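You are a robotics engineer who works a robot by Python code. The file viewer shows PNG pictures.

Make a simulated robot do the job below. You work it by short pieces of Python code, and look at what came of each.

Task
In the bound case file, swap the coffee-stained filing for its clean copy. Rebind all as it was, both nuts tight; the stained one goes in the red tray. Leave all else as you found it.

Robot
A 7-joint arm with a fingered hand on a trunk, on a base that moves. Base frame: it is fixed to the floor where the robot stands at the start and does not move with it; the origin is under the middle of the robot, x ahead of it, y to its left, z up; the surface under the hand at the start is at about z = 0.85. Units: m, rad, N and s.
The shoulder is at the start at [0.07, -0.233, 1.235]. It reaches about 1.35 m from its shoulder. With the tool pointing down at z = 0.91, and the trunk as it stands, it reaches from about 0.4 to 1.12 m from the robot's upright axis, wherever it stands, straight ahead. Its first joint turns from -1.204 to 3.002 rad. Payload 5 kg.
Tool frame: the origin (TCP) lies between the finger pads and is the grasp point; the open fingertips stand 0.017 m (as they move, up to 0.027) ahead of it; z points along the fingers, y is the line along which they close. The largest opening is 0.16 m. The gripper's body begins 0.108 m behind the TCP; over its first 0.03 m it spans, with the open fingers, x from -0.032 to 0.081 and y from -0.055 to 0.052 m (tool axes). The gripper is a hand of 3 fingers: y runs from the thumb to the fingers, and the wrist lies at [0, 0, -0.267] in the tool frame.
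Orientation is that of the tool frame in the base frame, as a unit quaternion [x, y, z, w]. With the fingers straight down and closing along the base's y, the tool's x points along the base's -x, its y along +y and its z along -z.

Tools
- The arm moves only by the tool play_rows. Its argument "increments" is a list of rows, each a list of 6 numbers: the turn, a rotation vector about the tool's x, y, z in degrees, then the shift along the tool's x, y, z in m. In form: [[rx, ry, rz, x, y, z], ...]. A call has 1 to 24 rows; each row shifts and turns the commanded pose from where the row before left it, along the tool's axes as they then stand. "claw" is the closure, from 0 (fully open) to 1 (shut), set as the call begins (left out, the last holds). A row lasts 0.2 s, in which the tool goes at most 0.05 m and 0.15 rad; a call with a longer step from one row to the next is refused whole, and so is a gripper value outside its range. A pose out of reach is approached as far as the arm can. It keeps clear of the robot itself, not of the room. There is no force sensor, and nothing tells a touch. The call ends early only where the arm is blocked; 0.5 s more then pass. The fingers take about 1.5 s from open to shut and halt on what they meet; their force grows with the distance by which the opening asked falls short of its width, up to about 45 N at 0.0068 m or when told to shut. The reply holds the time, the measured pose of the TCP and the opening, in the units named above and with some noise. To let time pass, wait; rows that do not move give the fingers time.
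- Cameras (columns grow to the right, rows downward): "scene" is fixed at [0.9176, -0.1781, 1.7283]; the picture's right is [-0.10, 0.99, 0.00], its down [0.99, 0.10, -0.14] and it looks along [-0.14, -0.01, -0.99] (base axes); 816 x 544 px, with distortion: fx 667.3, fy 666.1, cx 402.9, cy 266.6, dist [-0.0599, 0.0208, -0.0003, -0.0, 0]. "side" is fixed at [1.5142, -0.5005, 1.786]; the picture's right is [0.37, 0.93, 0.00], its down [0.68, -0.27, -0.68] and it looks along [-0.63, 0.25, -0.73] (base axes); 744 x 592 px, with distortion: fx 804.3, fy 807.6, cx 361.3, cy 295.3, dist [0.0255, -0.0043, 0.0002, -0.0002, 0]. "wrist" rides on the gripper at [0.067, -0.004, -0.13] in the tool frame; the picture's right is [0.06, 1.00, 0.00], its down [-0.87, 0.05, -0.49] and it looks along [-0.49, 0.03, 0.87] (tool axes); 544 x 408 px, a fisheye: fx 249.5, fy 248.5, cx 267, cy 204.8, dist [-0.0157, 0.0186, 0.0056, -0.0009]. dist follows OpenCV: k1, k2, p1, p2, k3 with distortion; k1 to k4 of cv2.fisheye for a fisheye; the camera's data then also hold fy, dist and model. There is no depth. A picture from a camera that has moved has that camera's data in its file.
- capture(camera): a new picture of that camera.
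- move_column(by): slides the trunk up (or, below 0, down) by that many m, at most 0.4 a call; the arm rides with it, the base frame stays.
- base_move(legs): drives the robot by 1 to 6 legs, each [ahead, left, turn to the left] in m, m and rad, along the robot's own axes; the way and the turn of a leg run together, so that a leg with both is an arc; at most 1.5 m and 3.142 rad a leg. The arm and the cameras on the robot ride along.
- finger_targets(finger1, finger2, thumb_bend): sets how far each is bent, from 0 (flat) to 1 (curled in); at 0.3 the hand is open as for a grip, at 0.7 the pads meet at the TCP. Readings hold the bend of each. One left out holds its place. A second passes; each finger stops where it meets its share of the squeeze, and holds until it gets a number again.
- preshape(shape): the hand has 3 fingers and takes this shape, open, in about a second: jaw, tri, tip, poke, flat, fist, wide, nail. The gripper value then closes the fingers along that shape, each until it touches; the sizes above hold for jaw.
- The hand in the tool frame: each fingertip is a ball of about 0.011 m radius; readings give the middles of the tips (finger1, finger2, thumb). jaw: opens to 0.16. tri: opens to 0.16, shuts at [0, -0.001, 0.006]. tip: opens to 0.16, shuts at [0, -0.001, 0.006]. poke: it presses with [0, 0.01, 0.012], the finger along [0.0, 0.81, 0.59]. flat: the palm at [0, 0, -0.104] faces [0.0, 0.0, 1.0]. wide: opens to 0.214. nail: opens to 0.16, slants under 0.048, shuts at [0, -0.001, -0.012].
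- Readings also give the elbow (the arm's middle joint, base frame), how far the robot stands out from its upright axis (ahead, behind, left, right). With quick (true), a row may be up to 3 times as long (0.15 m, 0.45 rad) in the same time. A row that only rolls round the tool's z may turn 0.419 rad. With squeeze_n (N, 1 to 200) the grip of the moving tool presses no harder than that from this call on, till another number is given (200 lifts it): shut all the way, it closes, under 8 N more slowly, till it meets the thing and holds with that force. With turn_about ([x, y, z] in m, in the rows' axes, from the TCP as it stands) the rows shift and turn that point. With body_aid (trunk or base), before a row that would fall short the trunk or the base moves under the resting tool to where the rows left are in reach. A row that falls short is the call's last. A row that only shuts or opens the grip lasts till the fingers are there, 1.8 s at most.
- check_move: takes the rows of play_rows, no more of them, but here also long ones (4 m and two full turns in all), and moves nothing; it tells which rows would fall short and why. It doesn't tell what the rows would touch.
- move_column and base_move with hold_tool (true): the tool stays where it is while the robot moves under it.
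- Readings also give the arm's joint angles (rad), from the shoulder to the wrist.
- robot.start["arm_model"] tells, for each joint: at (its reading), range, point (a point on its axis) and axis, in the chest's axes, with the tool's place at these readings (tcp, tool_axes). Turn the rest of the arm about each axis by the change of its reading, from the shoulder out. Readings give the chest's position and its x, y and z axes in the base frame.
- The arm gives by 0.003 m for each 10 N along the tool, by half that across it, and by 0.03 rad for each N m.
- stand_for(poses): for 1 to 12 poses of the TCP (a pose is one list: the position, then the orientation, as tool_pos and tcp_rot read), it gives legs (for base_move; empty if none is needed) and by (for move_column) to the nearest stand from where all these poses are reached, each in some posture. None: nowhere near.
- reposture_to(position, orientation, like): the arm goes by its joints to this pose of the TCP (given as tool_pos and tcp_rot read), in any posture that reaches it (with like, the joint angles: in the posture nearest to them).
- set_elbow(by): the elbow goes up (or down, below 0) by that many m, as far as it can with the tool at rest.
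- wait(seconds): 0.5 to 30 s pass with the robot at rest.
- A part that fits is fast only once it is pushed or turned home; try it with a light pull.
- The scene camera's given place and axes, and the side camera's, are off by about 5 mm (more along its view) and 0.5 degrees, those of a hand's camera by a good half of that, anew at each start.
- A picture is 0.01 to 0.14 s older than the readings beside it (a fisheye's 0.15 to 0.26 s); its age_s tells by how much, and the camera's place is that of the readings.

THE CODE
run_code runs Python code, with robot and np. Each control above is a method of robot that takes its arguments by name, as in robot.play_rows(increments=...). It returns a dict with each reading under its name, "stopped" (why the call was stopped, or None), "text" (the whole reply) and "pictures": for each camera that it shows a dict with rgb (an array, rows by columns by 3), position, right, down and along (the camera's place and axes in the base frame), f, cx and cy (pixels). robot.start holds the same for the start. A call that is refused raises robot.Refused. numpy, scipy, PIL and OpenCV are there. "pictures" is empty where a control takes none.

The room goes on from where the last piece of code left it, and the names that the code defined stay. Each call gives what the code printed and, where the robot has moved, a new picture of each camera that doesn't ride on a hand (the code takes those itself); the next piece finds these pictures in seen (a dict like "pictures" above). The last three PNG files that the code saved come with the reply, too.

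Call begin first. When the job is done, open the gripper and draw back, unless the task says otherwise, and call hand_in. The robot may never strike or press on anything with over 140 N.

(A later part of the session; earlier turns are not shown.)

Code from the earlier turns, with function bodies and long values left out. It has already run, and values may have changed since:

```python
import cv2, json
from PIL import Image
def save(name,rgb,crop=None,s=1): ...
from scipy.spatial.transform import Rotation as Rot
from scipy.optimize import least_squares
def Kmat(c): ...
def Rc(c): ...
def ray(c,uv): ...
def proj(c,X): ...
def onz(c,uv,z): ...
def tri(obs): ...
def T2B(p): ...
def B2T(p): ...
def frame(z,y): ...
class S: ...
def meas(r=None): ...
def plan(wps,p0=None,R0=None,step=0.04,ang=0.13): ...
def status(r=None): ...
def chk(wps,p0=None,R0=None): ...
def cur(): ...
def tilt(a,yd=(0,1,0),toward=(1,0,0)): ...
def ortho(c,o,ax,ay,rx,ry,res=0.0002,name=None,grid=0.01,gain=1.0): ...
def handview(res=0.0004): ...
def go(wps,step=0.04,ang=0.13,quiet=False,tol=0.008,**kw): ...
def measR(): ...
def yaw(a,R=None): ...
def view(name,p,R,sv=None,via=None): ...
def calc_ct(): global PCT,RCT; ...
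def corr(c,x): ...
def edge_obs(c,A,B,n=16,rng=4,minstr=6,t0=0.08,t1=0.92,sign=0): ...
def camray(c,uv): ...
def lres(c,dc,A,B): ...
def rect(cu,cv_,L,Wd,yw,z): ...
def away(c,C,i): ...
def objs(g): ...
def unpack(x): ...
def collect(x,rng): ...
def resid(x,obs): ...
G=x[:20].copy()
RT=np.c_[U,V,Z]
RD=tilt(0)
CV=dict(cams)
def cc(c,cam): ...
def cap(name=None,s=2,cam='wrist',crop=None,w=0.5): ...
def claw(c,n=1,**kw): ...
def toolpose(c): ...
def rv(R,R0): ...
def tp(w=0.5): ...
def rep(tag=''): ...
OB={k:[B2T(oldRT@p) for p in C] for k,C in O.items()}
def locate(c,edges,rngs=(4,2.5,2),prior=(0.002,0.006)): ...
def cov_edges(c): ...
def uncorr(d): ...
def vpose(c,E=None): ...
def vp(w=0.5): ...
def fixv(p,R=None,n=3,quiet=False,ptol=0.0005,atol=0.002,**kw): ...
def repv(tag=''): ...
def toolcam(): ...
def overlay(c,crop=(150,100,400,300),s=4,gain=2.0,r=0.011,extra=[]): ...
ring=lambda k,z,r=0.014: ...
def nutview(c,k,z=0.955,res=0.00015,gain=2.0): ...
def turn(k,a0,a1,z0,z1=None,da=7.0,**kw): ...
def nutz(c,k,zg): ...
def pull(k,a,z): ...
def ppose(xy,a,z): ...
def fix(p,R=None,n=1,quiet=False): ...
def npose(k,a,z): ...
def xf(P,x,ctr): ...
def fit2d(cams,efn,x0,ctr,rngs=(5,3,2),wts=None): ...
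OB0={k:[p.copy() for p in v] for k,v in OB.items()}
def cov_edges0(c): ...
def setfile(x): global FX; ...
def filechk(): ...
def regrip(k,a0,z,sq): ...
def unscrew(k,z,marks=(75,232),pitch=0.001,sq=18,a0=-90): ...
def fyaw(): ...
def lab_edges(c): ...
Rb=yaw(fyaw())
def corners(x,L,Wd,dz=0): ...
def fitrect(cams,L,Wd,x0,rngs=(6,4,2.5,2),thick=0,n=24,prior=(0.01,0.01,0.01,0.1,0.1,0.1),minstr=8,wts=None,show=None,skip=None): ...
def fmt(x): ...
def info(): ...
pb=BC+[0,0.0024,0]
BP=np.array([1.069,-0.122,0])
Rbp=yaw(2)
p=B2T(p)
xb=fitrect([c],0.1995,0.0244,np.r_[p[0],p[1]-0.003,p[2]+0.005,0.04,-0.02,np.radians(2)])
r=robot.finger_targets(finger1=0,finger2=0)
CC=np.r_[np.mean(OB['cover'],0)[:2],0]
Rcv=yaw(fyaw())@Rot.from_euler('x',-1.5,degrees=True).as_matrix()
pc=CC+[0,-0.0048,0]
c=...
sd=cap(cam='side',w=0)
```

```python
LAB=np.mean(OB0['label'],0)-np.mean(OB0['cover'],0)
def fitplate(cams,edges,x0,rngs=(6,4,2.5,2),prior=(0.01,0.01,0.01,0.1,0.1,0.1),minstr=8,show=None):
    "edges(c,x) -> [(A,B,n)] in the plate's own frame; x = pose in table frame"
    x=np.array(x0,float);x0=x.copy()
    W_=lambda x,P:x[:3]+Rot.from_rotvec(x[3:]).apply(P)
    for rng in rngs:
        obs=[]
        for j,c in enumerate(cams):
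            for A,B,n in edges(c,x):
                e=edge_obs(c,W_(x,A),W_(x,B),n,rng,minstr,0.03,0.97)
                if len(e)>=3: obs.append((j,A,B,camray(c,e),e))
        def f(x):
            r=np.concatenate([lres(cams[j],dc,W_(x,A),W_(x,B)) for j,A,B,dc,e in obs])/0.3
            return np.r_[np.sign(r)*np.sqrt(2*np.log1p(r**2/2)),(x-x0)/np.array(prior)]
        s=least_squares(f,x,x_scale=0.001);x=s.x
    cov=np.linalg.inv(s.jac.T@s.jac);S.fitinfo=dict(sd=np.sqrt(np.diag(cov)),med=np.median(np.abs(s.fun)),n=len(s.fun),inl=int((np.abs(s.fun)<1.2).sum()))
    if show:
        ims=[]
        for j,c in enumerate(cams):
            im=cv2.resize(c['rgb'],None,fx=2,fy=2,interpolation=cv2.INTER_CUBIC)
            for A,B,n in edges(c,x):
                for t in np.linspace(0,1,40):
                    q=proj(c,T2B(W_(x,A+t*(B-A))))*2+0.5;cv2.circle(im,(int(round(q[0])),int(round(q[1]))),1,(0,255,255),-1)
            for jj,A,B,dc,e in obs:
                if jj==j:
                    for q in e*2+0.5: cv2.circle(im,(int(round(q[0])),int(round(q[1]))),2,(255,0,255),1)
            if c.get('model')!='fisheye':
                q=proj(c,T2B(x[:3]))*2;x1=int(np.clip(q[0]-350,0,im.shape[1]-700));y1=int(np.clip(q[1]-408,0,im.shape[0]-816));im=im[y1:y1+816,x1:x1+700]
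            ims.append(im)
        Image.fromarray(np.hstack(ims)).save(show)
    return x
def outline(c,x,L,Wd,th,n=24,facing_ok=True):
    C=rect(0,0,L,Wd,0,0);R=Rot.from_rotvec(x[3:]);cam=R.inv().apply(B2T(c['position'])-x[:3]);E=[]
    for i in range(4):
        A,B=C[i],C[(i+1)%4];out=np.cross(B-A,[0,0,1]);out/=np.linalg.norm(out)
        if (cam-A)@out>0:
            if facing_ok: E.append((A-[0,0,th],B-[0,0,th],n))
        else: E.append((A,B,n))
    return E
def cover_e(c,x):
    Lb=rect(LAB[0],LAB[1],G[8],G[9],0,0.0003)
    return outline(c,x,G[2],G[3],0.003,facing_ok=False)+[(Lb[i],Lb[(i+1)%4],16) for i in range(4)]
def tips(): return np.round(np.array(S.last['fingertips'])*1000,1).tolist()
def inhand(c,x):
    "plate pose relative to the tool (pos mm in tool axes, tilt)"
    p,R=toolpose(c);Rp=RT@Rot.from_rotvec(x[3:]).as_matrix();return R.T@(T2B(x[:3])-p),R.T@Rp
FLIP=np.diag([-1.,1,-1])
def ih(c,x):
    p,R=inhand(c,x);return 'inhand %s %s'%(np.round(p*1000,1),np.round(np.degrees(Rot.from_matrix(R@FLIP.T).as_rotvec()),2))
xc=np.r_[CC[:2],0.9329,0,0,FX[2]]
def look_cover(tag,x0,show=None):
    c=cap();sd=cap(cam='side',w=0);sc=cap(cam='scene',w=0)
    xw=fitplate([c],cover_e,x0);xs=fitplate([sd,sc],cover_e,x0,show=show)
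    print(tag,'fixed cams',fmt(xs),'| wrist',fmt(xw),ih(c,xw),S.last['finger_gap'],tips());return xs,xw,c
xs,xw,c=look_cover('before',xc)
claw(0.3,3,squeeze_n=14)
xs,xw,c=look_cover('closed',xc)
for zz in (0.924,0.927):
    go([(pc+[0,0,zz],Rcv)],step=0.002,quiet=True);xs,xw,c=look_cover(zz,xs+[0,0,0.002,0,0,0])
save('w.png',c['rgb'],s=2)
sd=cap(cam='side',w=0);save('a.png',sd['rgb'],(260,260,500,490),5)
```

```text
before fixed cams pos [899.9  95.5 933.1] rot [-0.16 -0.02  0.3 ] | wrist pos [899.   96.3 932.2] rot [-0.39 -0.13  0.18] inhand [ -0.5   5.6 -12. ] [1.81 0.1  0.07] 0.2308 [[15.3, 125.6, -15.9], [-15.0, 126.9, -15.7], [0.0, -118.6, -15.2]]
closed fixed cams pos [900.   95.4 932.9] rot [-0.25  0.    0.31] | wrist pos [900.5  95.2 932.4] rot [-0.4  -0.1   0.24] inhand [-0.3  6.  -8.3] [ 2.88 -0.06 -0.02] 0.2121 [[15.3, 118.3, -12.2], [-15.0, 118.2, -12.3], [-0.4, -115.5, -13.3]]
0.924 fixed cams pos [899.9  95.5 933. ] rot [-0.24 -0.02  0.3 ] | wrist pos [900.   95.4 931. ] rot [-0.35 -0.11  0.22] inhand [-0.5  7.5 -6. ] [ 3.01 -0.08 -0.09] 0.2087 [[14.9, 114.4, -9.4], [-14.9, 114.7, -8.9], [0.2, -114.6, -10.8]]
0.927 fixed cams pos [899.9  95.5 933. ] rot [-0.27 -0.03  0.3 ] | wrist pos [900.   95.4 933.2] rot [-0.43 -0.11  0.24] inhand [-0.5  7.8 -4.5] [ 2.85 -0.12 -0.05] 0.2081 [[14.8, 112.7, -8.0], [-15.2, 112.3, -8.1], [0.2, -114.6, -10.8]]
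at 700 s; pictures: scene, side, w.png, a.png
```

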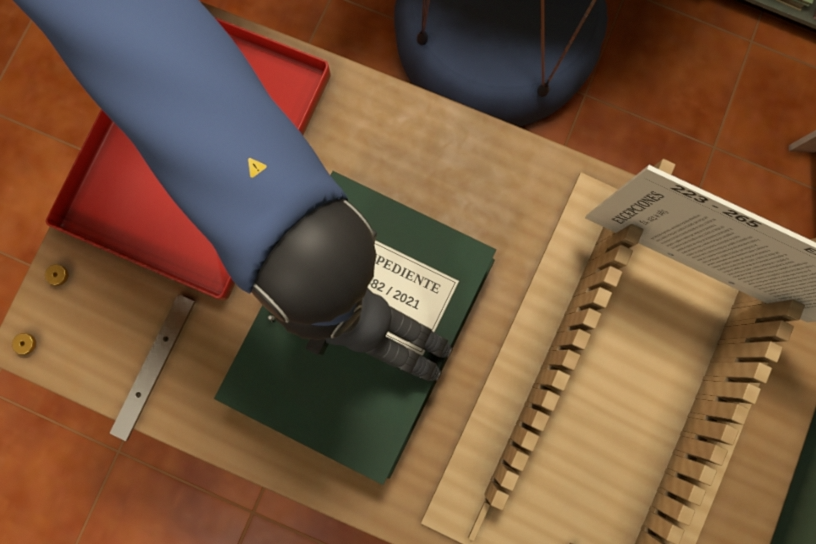

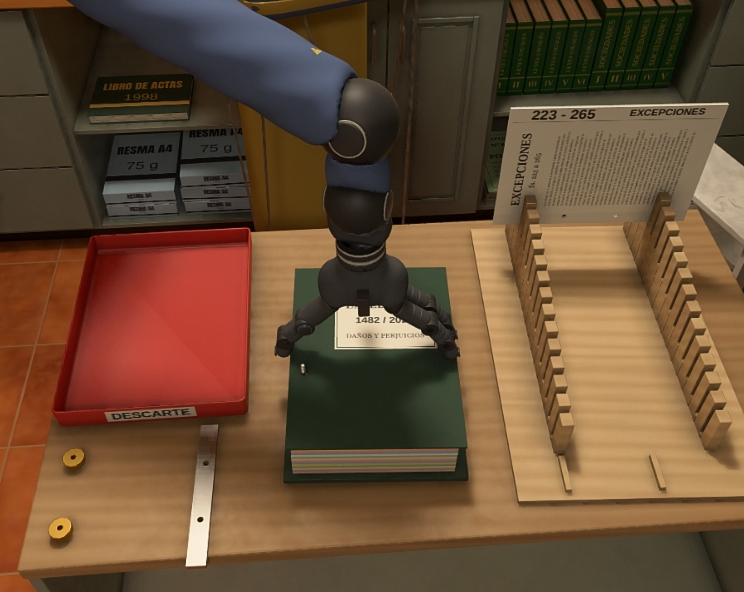

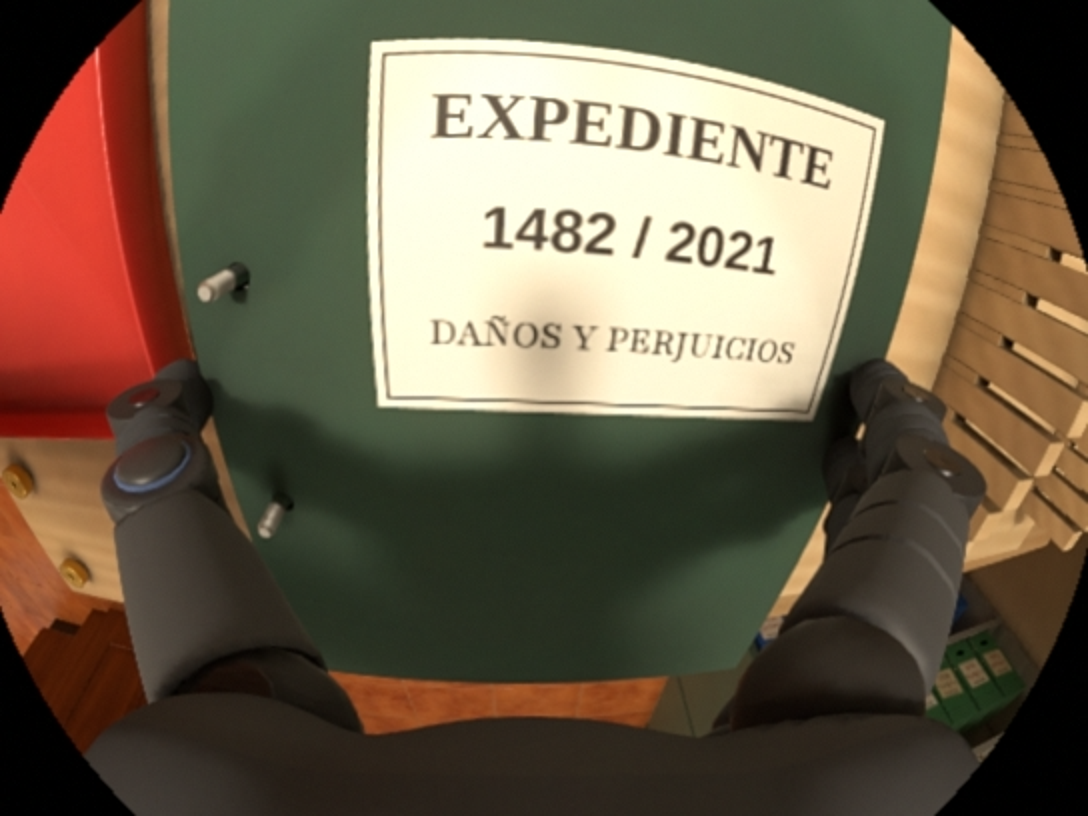

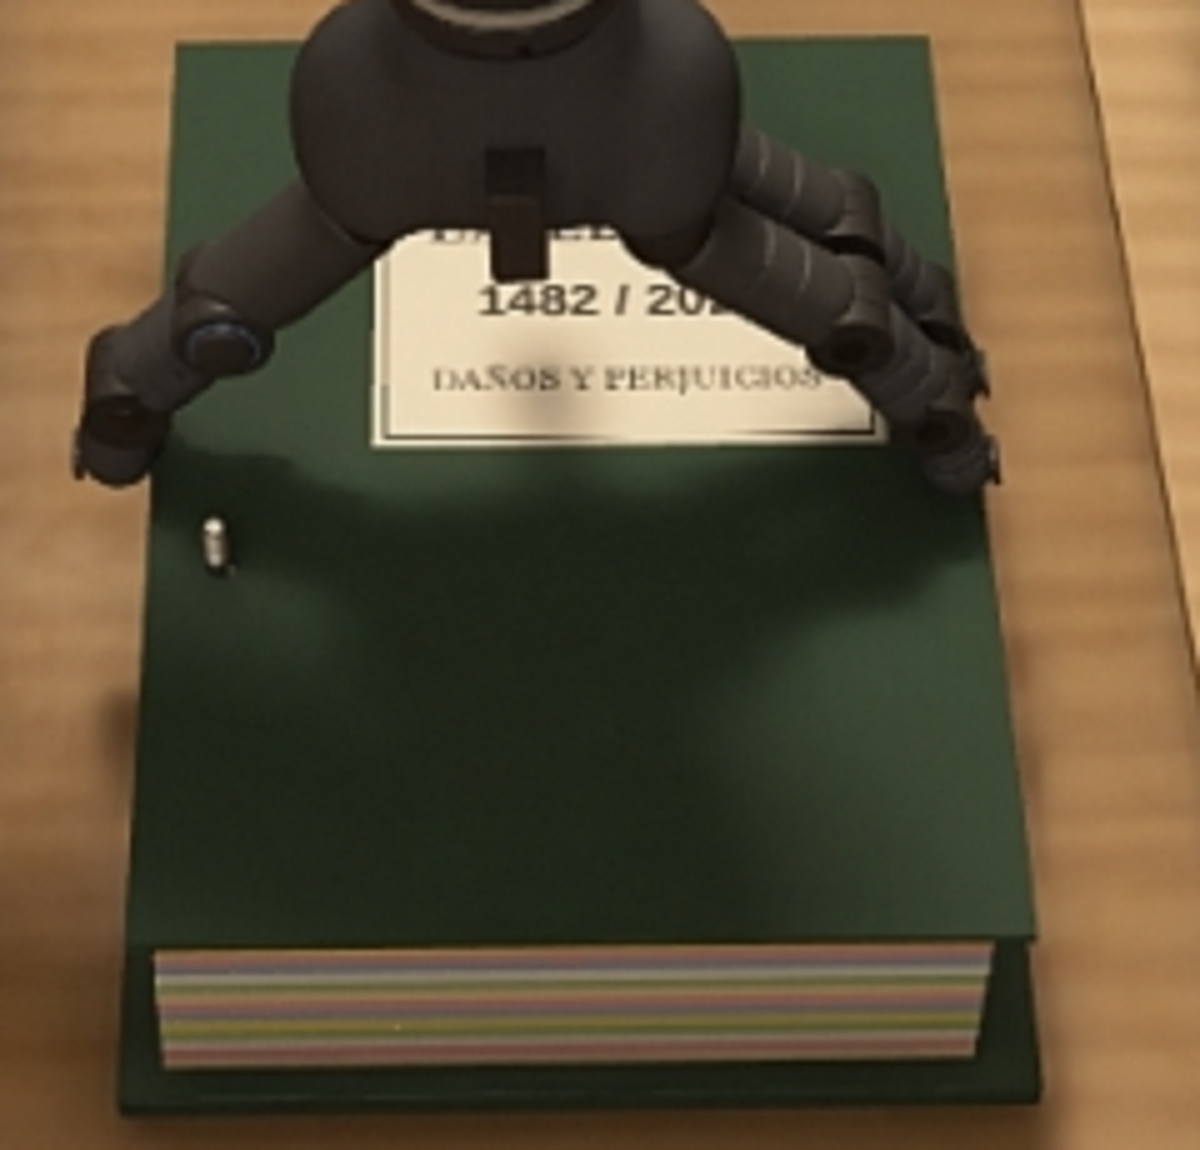

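```python
go([(pc+[0,0,0.945],Rcv)],step=0.006,quiet=True)
robot.preshape(shape='wide');claw(0,1,squeeze_n=200);robot.finger_targets(finger1=0,finger2=0);S.last=robot.wait(seconds=1);print(tips(),filechk())
Rcv=yaw(fyaw())@Rot.from_euler('x',0.0,degrees=True).as_matrix()
pc=CC+[0,-0.0022,0]
fixv(pc+[0,0,0.94],Rcv,n=2)
for zz in (0.930,0.925,0.922,0.920,0.918,0.916):
    go([(pc+[0,0,zz],Rcv)],step=0.003,quiet=True);c=repv()
    if S.pv[2]-zz>0.0025: break
xs,xw,c=look_cover('before',xc)
claw(0.0,3,squeeze_n=30)
xs,xw,c=look_cover('closed',xc);repv()
sd=cap(cam='side',w=0);save('a.png',sd['rgb'],(260,260,500,410),5)
```

```text
[[15.5, 125.5, -16.1], [-14.3, 126.8, -15.7], [0.0, -118.8, -16.0]] [ 0.1028  0.485  -0.2948]
fixv 2 [0.4  0.3  0.28] [-0.24 -0.01 -0.04]
 cmd [899.8  92.7 930. ] err [1.12 0.41 0.5 ] [-0.37  0.01 -0.05] gap 0.2307 tips [[15.5, 125.5, -16.1], [-14.3, 126.8, -15.7], [0.0, -118.8, -16.0]]
 cmd [899.8  92.7 925. ] err [ 0.64 -1.02  0.73] [-0.34  0.02 -0.06] gap 0.2307 tips [[15.5, 125.5, -16.1], [-14.3, 126.8, -15.7], [0.0, -118.8, -16.0]]
 cmd [899.8  92.7 922. ] err [ 1.64 -0.68  1.18] [-0.42  0.02 -0.06] gap 0.2308 tips [[15.5, 125.5, -16.1], [-14.3, 126.8, -15.7], [0.0, -118.8, -16.0]]
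 cmd [899.8  92.7 920. ] err [ 1.46 -0.36  1.22] [-0.5   0.   -0.05] gap 0.2313 tips [[15.5, 125.5, -16.1], [-14.3, 126.8, -15.7], [-0.4, -120.1, -16.0]]
 cmd [899.8  92.7 918. ] err [ 1.49 -0.49  2.01] [-0.39 -0.02 -0.04] gap 0.2314 tips [[14.9, 126.3, -16.8], [-15.2, 126.4, -17.1], [-0.4, -120.1, -16.0]]
 cmd [899.8  92.7 916. ] err [1.56 0.16 2.69] [-0.05 -0.03  0.02] gap 0.2311 tips [[15.3, 124.2, -15.0], [-15.2, 125.2, -16.5], [-0.7, -121.1, -16.6]]
before fixed cams pos [899.6  95.4 933. ] rot [-0.23 -0.02  0.32] | wrist pos [897.7  95.7 931.7] rot [-0.3  -0.16  0.28] inhand [  1.3   1.6 -13.9] [ 0.2  -0.06 -0.08] 0.2313 [[15.3, 124.2, -15.0], [-15.2, 125.2, -16.5], [-0.7, -121.1, -16.6]]
closed fixed cams pos [899.4  94.4 933.1] rot [-0.22 -0.04  0.31] | wrist pos [899.1  93.4 931.5] rot [-0.35 -0.1   0.23] inhand [  1.2   1.1 -14.8] [ 0.12 -0.   -0.09] 0.214 [[14.3, 124.1, -15.4], [-14.6, 123.8, -14.7], [-0.7, -121.1, -16.6]]
 cmd [899.8  92.7 916. ] err [1.26 1.   2.08] [ 0.15 -0.01 -0.07] gap 0.2131 tips [[14.3, 124.1, -15.4], [-14.6, 123.8, -14.7], [-0.7, -121.1, -16.6]]
at 717 s; pictures: scene, side, a.png
```

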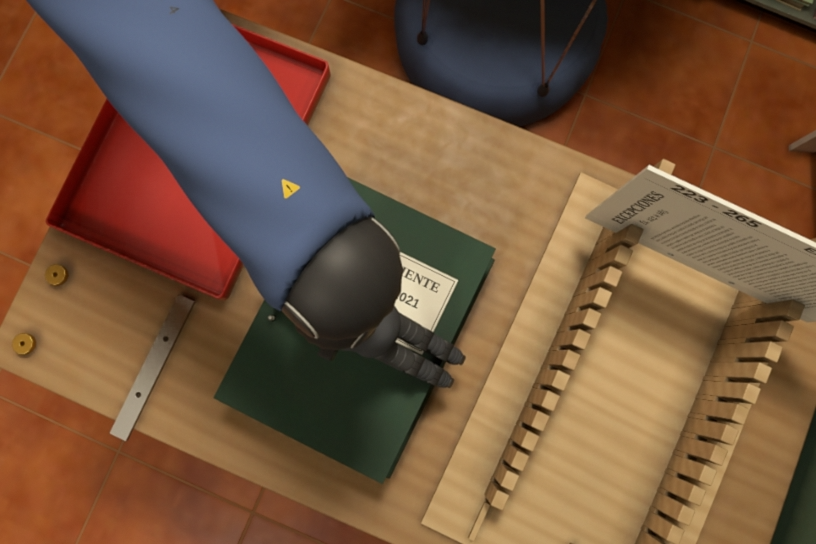

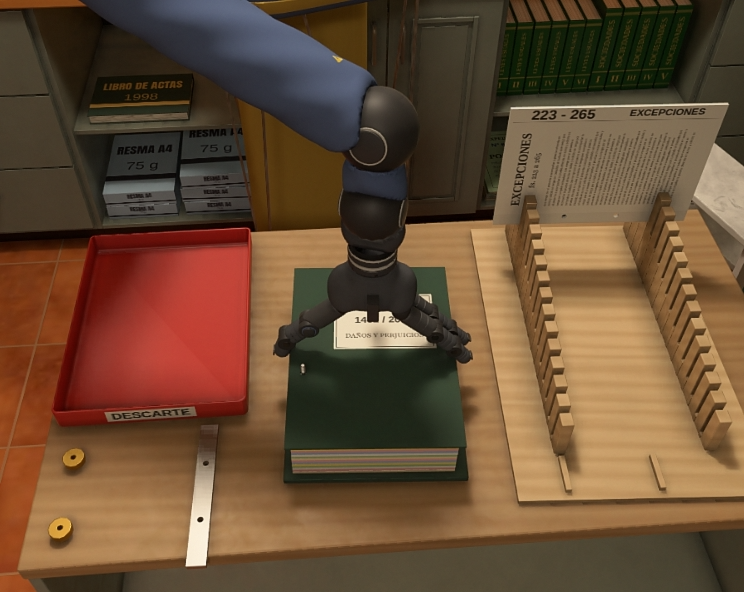

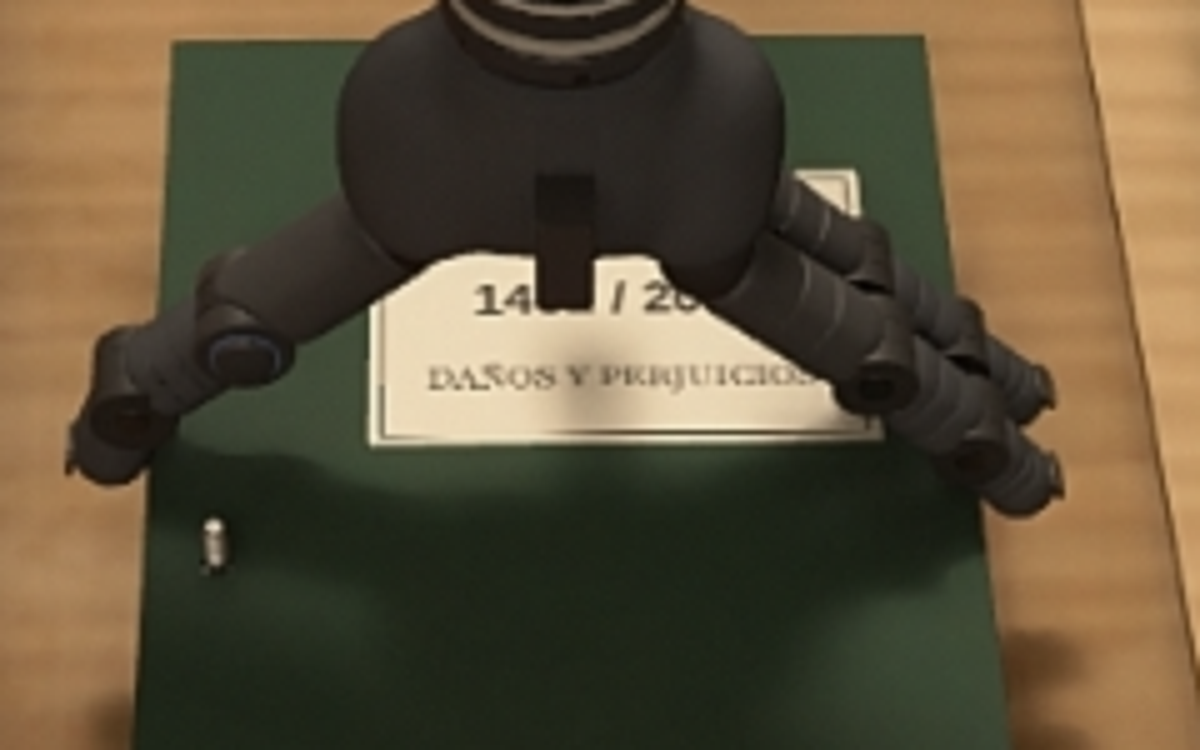

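```python
for zz in (0.919,0.922,0.925,0.928):
    go([(pc+[0,0,zz],Rcv)],step=0.002,quiet=True);xs,xw,c=look_cover(zz,xs+[0,0,0.002,0,0,0])
sd=cap(cam='side',w=0);save('a.png',sd['rgb'],(260,260,500,490),5)
```

```text
0.919 fixed cams pos [899.5  94.3 933.4] rot [-0.33 -0.06  0.32] | wrist pos [899.6  94.8 931.7] rot [-0.21 -0.14  0.27] inhand [  1.3   0.9 -12.9] [ 0.21 -0.02 -0.1 ] 0.2139 [[14.3, 124.0, -13.6], [-15.1, 122.7, -13.7], [-0.7, -121.1, -16.6]]
0.922 fixed cams pos [899.4  94.6 934.6] rot [-0.96 -0.13  0.34] | wrist pos [899.   95.2 933.1] rot [-0.97 -0.16  0.25] inhand [  1.3   1.4 -11.6] [ 0.83 -0.   -0.14] 0.2139 [[14.7, 122.7, -13.7], [-14.2, 123.8, -13.7], [0.1, -120.0, -16.0]]
0.925 fixed cams pos [899.5  94.5 933.2] rot [-0.18 -0.01  0.33] | wrist pos [898.9  93.7 931.7] rot [-0.16 -0.12  0.34] inhand [ 1.4  1.1 -7.5] [-0.42 -0.02 -0.15] 0.2139 [[14.8, 122.6, -13.0], [-15.9, 124.3, -14.0], [0.4, -118.7, -15.3]]
0.928 fixed cams pos [899.5  94.4 933.1] rot [-0.18 -0.03  0.33] | wrist pos [898.5  94.  932.9] rot [-0.14 -0.19  0.34] inhand [ 1.  -0.  -3.8] [-0.3   0.   -0.08] 0.2139 [[15.3, 118.8, -12.0], [-15.9, 120.0, -12.2], [0.8, -119.5, -15.4]]
at 722 s; pictures: scene, side, a.png
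```

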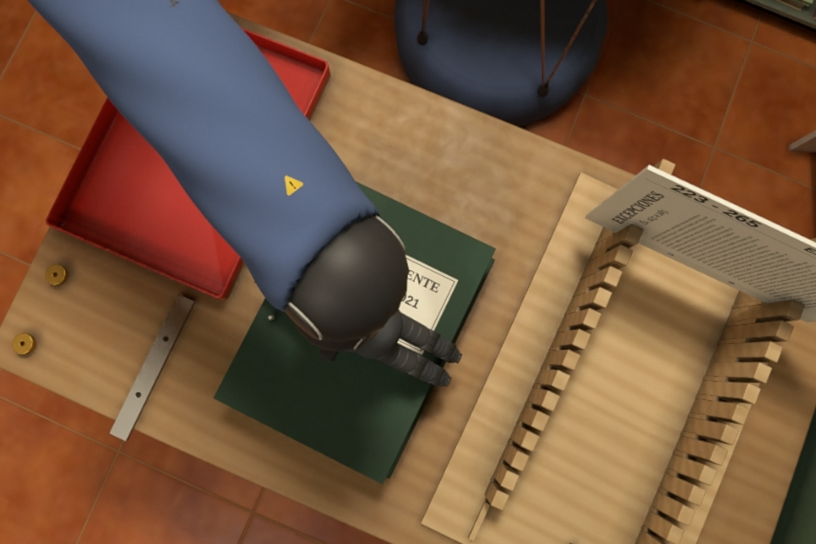

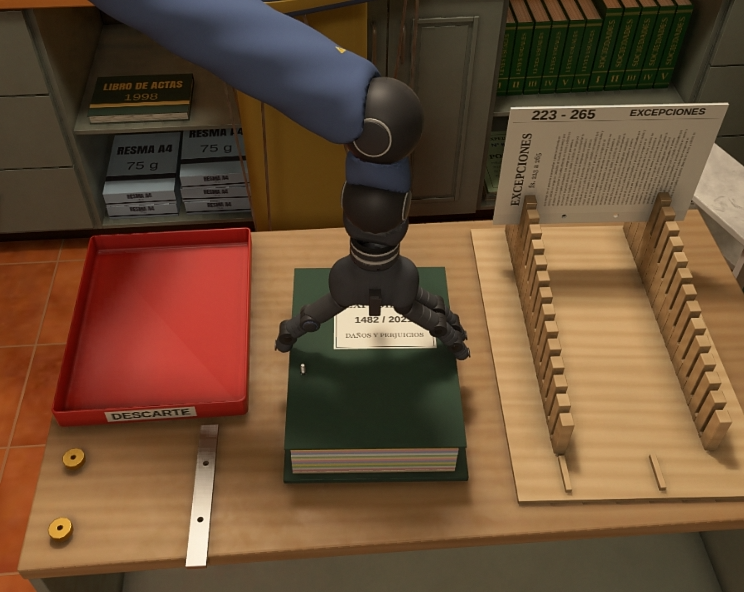

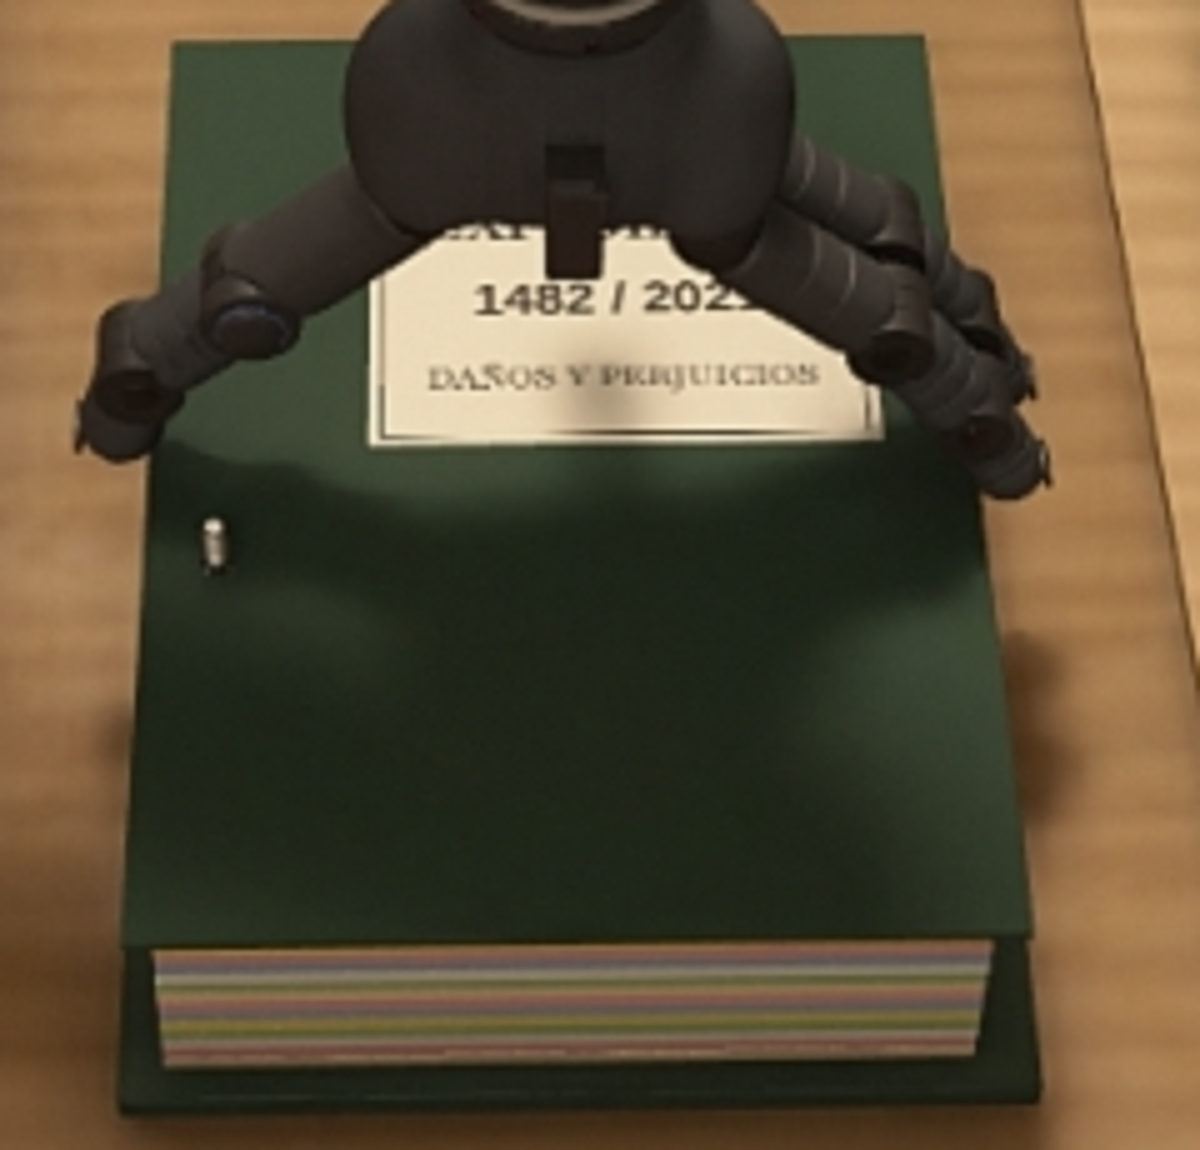

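```python
go([(pc+[0,0,0.94],Rcv)],step=0.006,quiet=True)
claw(0,1,squeeze_n=200);robot.finger_targets(finger1=0,finger2=0);S.last=robot.wait(seconds=1);print(tips(),filechk())
Rcv=yaw(fyaw())@Rot.from_euler('x',1.0,degrees=True).as_matrix()
pc=CC+[0,-0.001,0]
fixv(pc+[0,0,0.94],Rcv,n=2)
for zz in (0.925,0.920,0.917,0.915,0.913):
    go([(pc+[0,0,zz],Rcv)],step=0.003,quiet=True);c=repv()
    if S.pv[2]-zz>0.0035: break
xs,xw,c=look_cover('before',xc)
claw(0.15,3,squeeze_n=22)
xs,xw,c=look_cover('closed',xc);repv()
sd=cap(cam='side',w=0);save('a.png',sd['rgb'],(260,260,500,410),5)
z0=cur()[2]
for zz in (z0+0.003,z0+0.006,z0+0.009,z0+0.012):
    go([(pc+[0,0,zz],Rcv)],step=0.002,quiet=True);xs,xw,c=look_cover(round(zz,4),xs+[0,0,0.002,0,0,0])
sd=cap(cam='side',w=0);save('b.png',sd['rgb'],(260,260,500,490),5)
```

```text
[[14.8, 125.5, -16.0], [-15.8, 126.2, -15.8], [0.8, -119.5, -15.4]] [-0.3539 -0.5486  0.4956]
fixv 2 [ 0.03 -0.36 -0.02] [ 0.    0.07 -0.09]
 cmd [899.8  93.9 925. ] err [ 0.12 -0.27 -0.55] [-0.08  0.09 -0.09] gap 0.2311 tips [[14.8, 125.5, -16.0], [-15.8, 126.2, -15.8], [0.8, -119.5, -15.4]]
 cmd [899.8  93.9 920. ] err [ 0.01 -0.32  0.24] [-0.21  0.04 -0.06] gap 0.2322 tips [[14.8, 126.3, -17.4], [-15.8, 126.2, -15.8], [-0.3, -120.4, -16.4]]
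 cmd [899.8  93.9 917. ] err [-0.24  0.39  0.83] [-0.23  0.06 -0.09] gap 0.2319 tips [[14.9, 124.9, -16.0], [-14.9, 125.8, -16.1], [0.0, -121.6, -16.6]]
 cmd [899.8  93.9 915. ] err [0.09 0.31 2.24] [ 0.43  0.08 -0.06] gap 0.2329 tips [[14.2, 126.0, -16.0], [-14.6, 123.9, -15.9], [-0.5, -123.0, -18.2]]
 cmd [899.8  93.9 913. ] err [0.38 0.29 3.13] [ 0.65 -0.   -0.06] gap 0.2349 tips [[15.3, 127.0, -18.0], [-15.3, 127.6, -16.7], [-0.5, -123.0, -18.2]]
before fixed cams pos [899.8  94.6 933. ] rot [-0.21 -0.    0.32] | wrist pos [899.3  95.1 931.5] rot [-0.49 -0.17  0.22] inhand [  0.4   0.7 -16.8] [-0.27 -0.02 -0.06] 0.2349 [[15.3, 127.0, -18.0], [-15.3, 127.6, -16.7], [-0.5, -123.0, -18.2]]
closed fixed cams pos [899.8  93.6 932.9] rot [-0.2  -0.02  0.37] | wrist pos [898.   93.2 930.9] rot [-0.26 -0.11  0.31] inhand [  0.3  -1.9 -16.6] [-0.4  -0.01 -0.14] 0.2142 [[15.3, 122.6, -13.8], [-15.1, 123.4, -13.9], [0.8, -123.2, -18.8]]
 cmd [899.8  93.9 913. ] err [0.3  2.52 3.21] [ 0.6   0.01 -0.1 ] gap 0.2142 tips [[15.3, 122.6, -13.8], [-15.1, 123.4, -13.9], [0.8, -123.2, -18.8]]
0.916 fixed cams pos [899.7  93.5 933. ] rot [-0.2  -0.03  0.38] | wrist pos [899.4  93.4 931.5] rot [-0.25 -0.1   0.4 ] inhand [  0.2  -1.5 -16. ] [-0.46 -0.06 -0.12] 0.2142 [[15.3, 122.6, -13.8], [-15.1, 123.4, -13.9], [-0.6, -121.9, -18.8]]
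0.919 fixed cams pos [899.8  93.4 933.1] rot [-0.12 -0.    0.32] | wrist pos [898.4  93.9 931.6] rot [-0.22 -0.16  0.2 ] inhand [  0.4  -1.4 -13.6] [-1.19 -0.07 -0.11] 0.2142 [[15.3, 122.6, -13.8], [-15.4, 122.2, -13.8], [-0.2, -120.3, -16.8]]
0.922 fixed cams pos [899.7  93.4 933.1] rot [-0.11 -0.01  0.33] | wrist pos [900.   94.2 933. ] rot [-0.15 -0.14  0.32] inhand [  0.1  -0.8 -10.2] [-1.59 -0.03 -0.14] 0.2142 [[14.9, 120.6, -14.6], [-15.4, 122.2, -13.8], [0.1, -118.0, -16.1]]
0.925 fixed cams pos [899.7  93.4 933.1] rot [-0.13  0.03  0.32] | wrist pos [900.5  94.2 932.1] rot [-0.27 -0.08  0.32] inhand [-0.5 -2.  -7.2] [-1.32 -0.01 -0.16] 0.2142 [[15.5, 119.2, -11.8], [-16.2, 118.6, -11.4], [-0.3, -117.0, -15.5]]
at 742 s; pictures: scene, side, a.png, b.png
```

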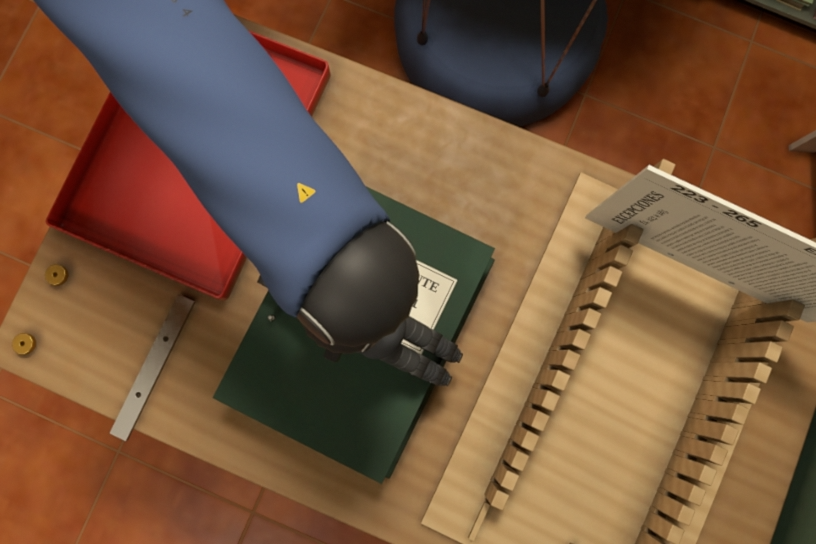

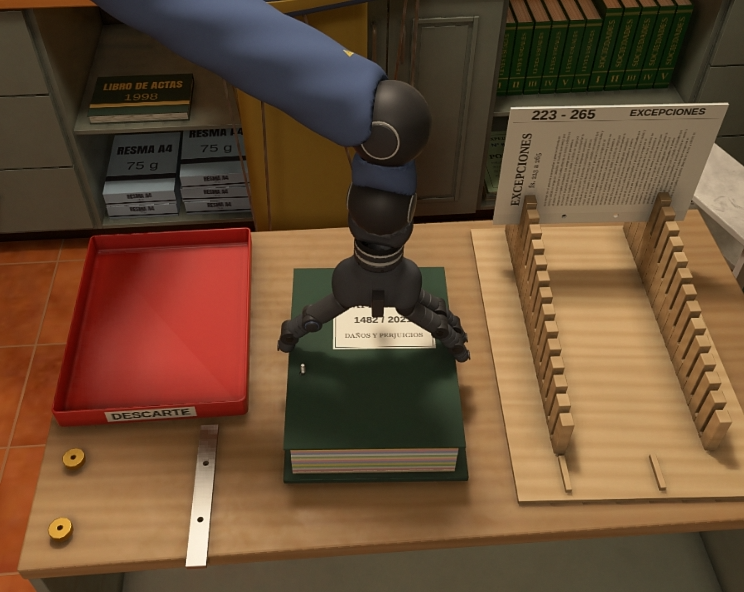

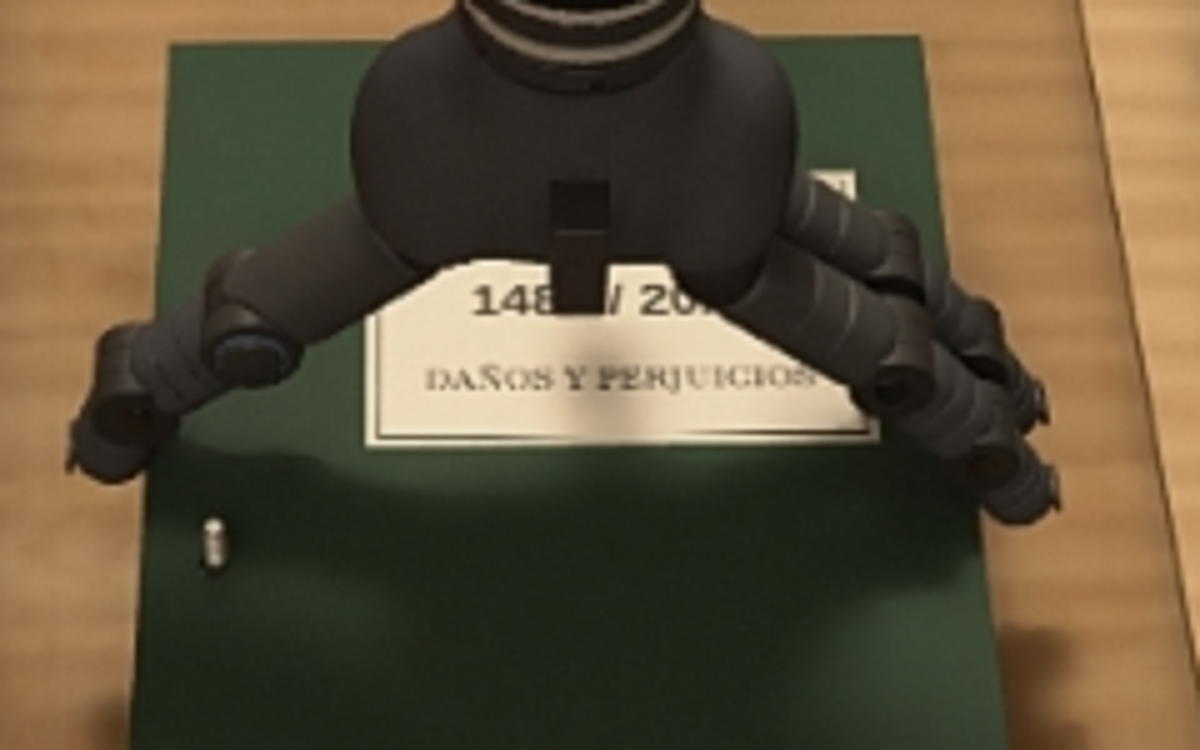

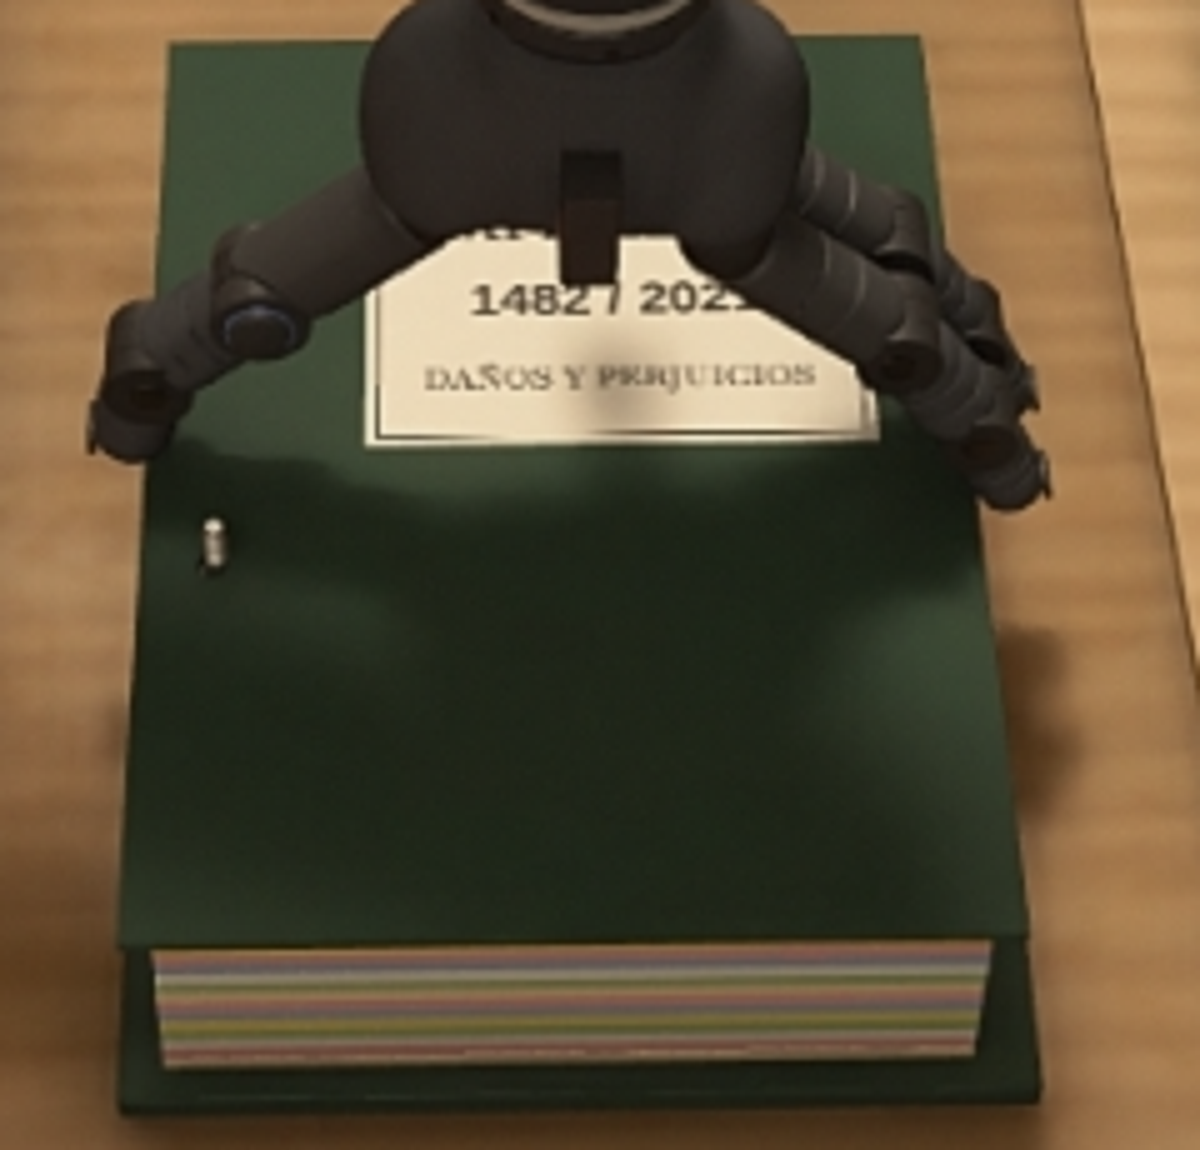

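```python
go([(pc+[0,0,0.95],Rcv),(pc+[0,0,1.03],RD)],step=0.015,quiet=True)
robot.preshape(shape='jaw');claw(0,1,squeeze_n=200)
RV=[]
Rr=tilt(25,(-1,0,0),(0,1,0))
for p,R in [((0.90,0.24,1.05),Rr),((0.92,0.36,1.10),yaw(90)),((0.95,0.43,1.08),RD)]:
    chk([(p,R)]);go([((p[0],p[1],1.12),R),(p,R)],tol=0.012);RV.append(cap())
Image.fromarray(np.hstack([v['rgb'] for v in RV])).save('a.png')
go([((0.95,0.43,1.12),RD),((0.9,0.0,1.12),RD),((0.85,-0.15,1.12),RD)],tol=0.012)
SC2=cap(cam='scene');SD2=cap(cam='side',w=0)
ortho(RV[0],(0,0.325,0),(1,0,0),(0,0,1),(0.56,1.12),(0.84,1.08),0.0004,'b.png',grid=0.02);
```

```text
every row is in reach
fingertips at the last pose, as now bent (base frame): [[0.837, -0.075, 1.036], [0.847, -0.049, 1.048], [1.012, -0.128, 1.043]]
t 748.9 T [0.8979 0.2426 1.0472] err mm [-2.1  2.6 -2.8] deg [-0.53  0.12  0.05] gap 0.1592 q [1.92, 0.545, -2.124, 1.543, -0.763, 0.372, -0.084] stop None
every row is in reach
fingertips at the last pose, as now bent (base frame): [[0.898, 0.027, 1.091], [0.908, 0.055, 1.091], [1.073, -0.025, 1.092]]
t 751.1 T [0.9194 0.3598 1.0951] err mm [-0.6 -0.2 -4.9] deg [-0.12  0.22  0.02] gap 0.1592 q [1.936, 0.007, -2.243, 0.962, -1.216, 0.67, -0.255] stop None
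every row is in reach
fingertips at the last pose, as now bent (base frame): [[1.059, 0.152, 1.07], [1.087, 0.141, 1.07], [1.007, -0.023, 1.072]]
STOPPED/SHORT t: 754.8
tool_pos: [1.0408, 0.0615, 1.1139]
tcp_rot: [0.154, 0.988, -0.002, 0.003]
finger_gap: 0.1592
shape: jaw
bend: [0.3, 0.3, 0.28]
fingertips: [[0.0154, 0.0899, 0.0063], [-0.0152, 0.0903, 0.0062], [0.0, -0.0914, 0.0049]]
joint angles: [1.822, -0.264, -2.501, 0.438, -1.321, 0.986, 1.025]
elbow: [0.5979, -0.067, 1.462]
out of reach, approached as far as the arm can: row 13 (row 13: joint 3 at its end (1 is at the shoulder); short by 0.005 m and 0.052 rad)
joints allow a turn about the tool's z of: [1.92, -4.189]
trunk travel left (down, up): [-0.745, 0.195]
robot x, y, heading: [-0.0002, 0.002, -0.001]
stands out: [1.101, 0.28, 0.28, 0.319]
chest position: [0.0084, -0.0003, 1.3562]
chest axes: [[1.0, 0.0, -0.0059], [0.0, 1.0, 0.0009], [0.0059, -0.0009, 1.0]]
t 754.8 T [0.95   0.4297 1.1139] err mm [-0.  -0.3 33.9] deg [-0.16 -0.38  3.24] gap 0.1592 q [1.822, -0.264, -2.501, 0.438, -1.321, 0.986, 1.025] stop None
Traceback (most recent call last):
  File "code53", line 7, in <module>
    chk([(p,R)]);go([((p[0],p[1],1.12),R),(p,R)],tol=0.012);RV.append(cap())
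                 ~~^^^^^^^^^^^^^^^^^^^^^^^^^^^^^^^^^^^^^^^^
  File "code10", line 10, in go
    print('STOPPED/SHORT',r['text']);status(r);S.p,S.R=meas(r);raise RuntimeError('move ended early')
                                                               ^^^^^^^^^^^^^^^^^^^^^^^^^^^^^^^^^^^^^^
RuntimeError: move ended early
at 755 s; pictures: scene, side
```

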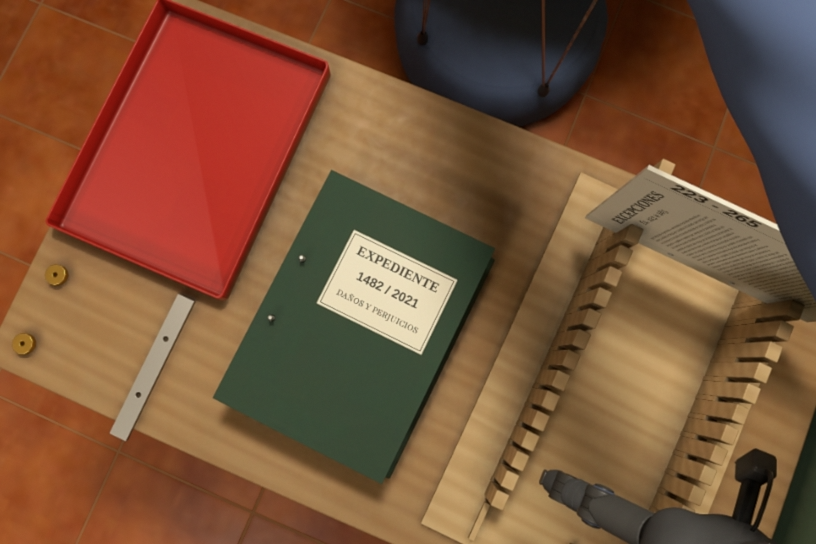

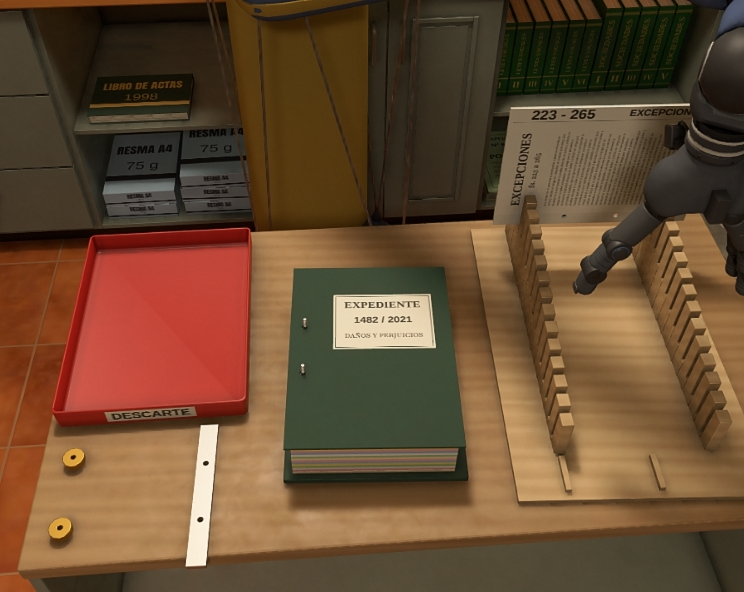

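```python
RV.append(cap())
Image.fromarray(np.hstack([v['rgb'] for v in RV])).save('a.png')
go([((0.92,0.3,1.12),RD),((0.9,0.0,1.12),RD),((0.85,-0.2,1.12),RD)],tol=0.012)
SC2=cap(cam='scene');SD2=cap(cam='side',w=0)
ortho(RV[0],(0,0.325,0),(1,0,0),(0,0,1),(0.56,1.12),(0.84,1.08),0.0004,'b.png',grid=0.02);
ortho(CV['r1'],(0,0,0.96),(0,1,0),(-1,0,0),(0.25,0.62),(-1.12,-0.62),0.0005,'c.png',grid=0.02);
```

```text
t 760.3 T [ 0.8485 -0.2018  1.1193] err mm [-1.5 -1.8 -0.7] deg [0.28 0.4  0.22] gap 0.1592 q [2.285, 0.984, -2.325, 1.806, -1.356, 0.33, 1.075] stop None
at 761 s; pictures: scene, side, a.png, b.png, c.png
```

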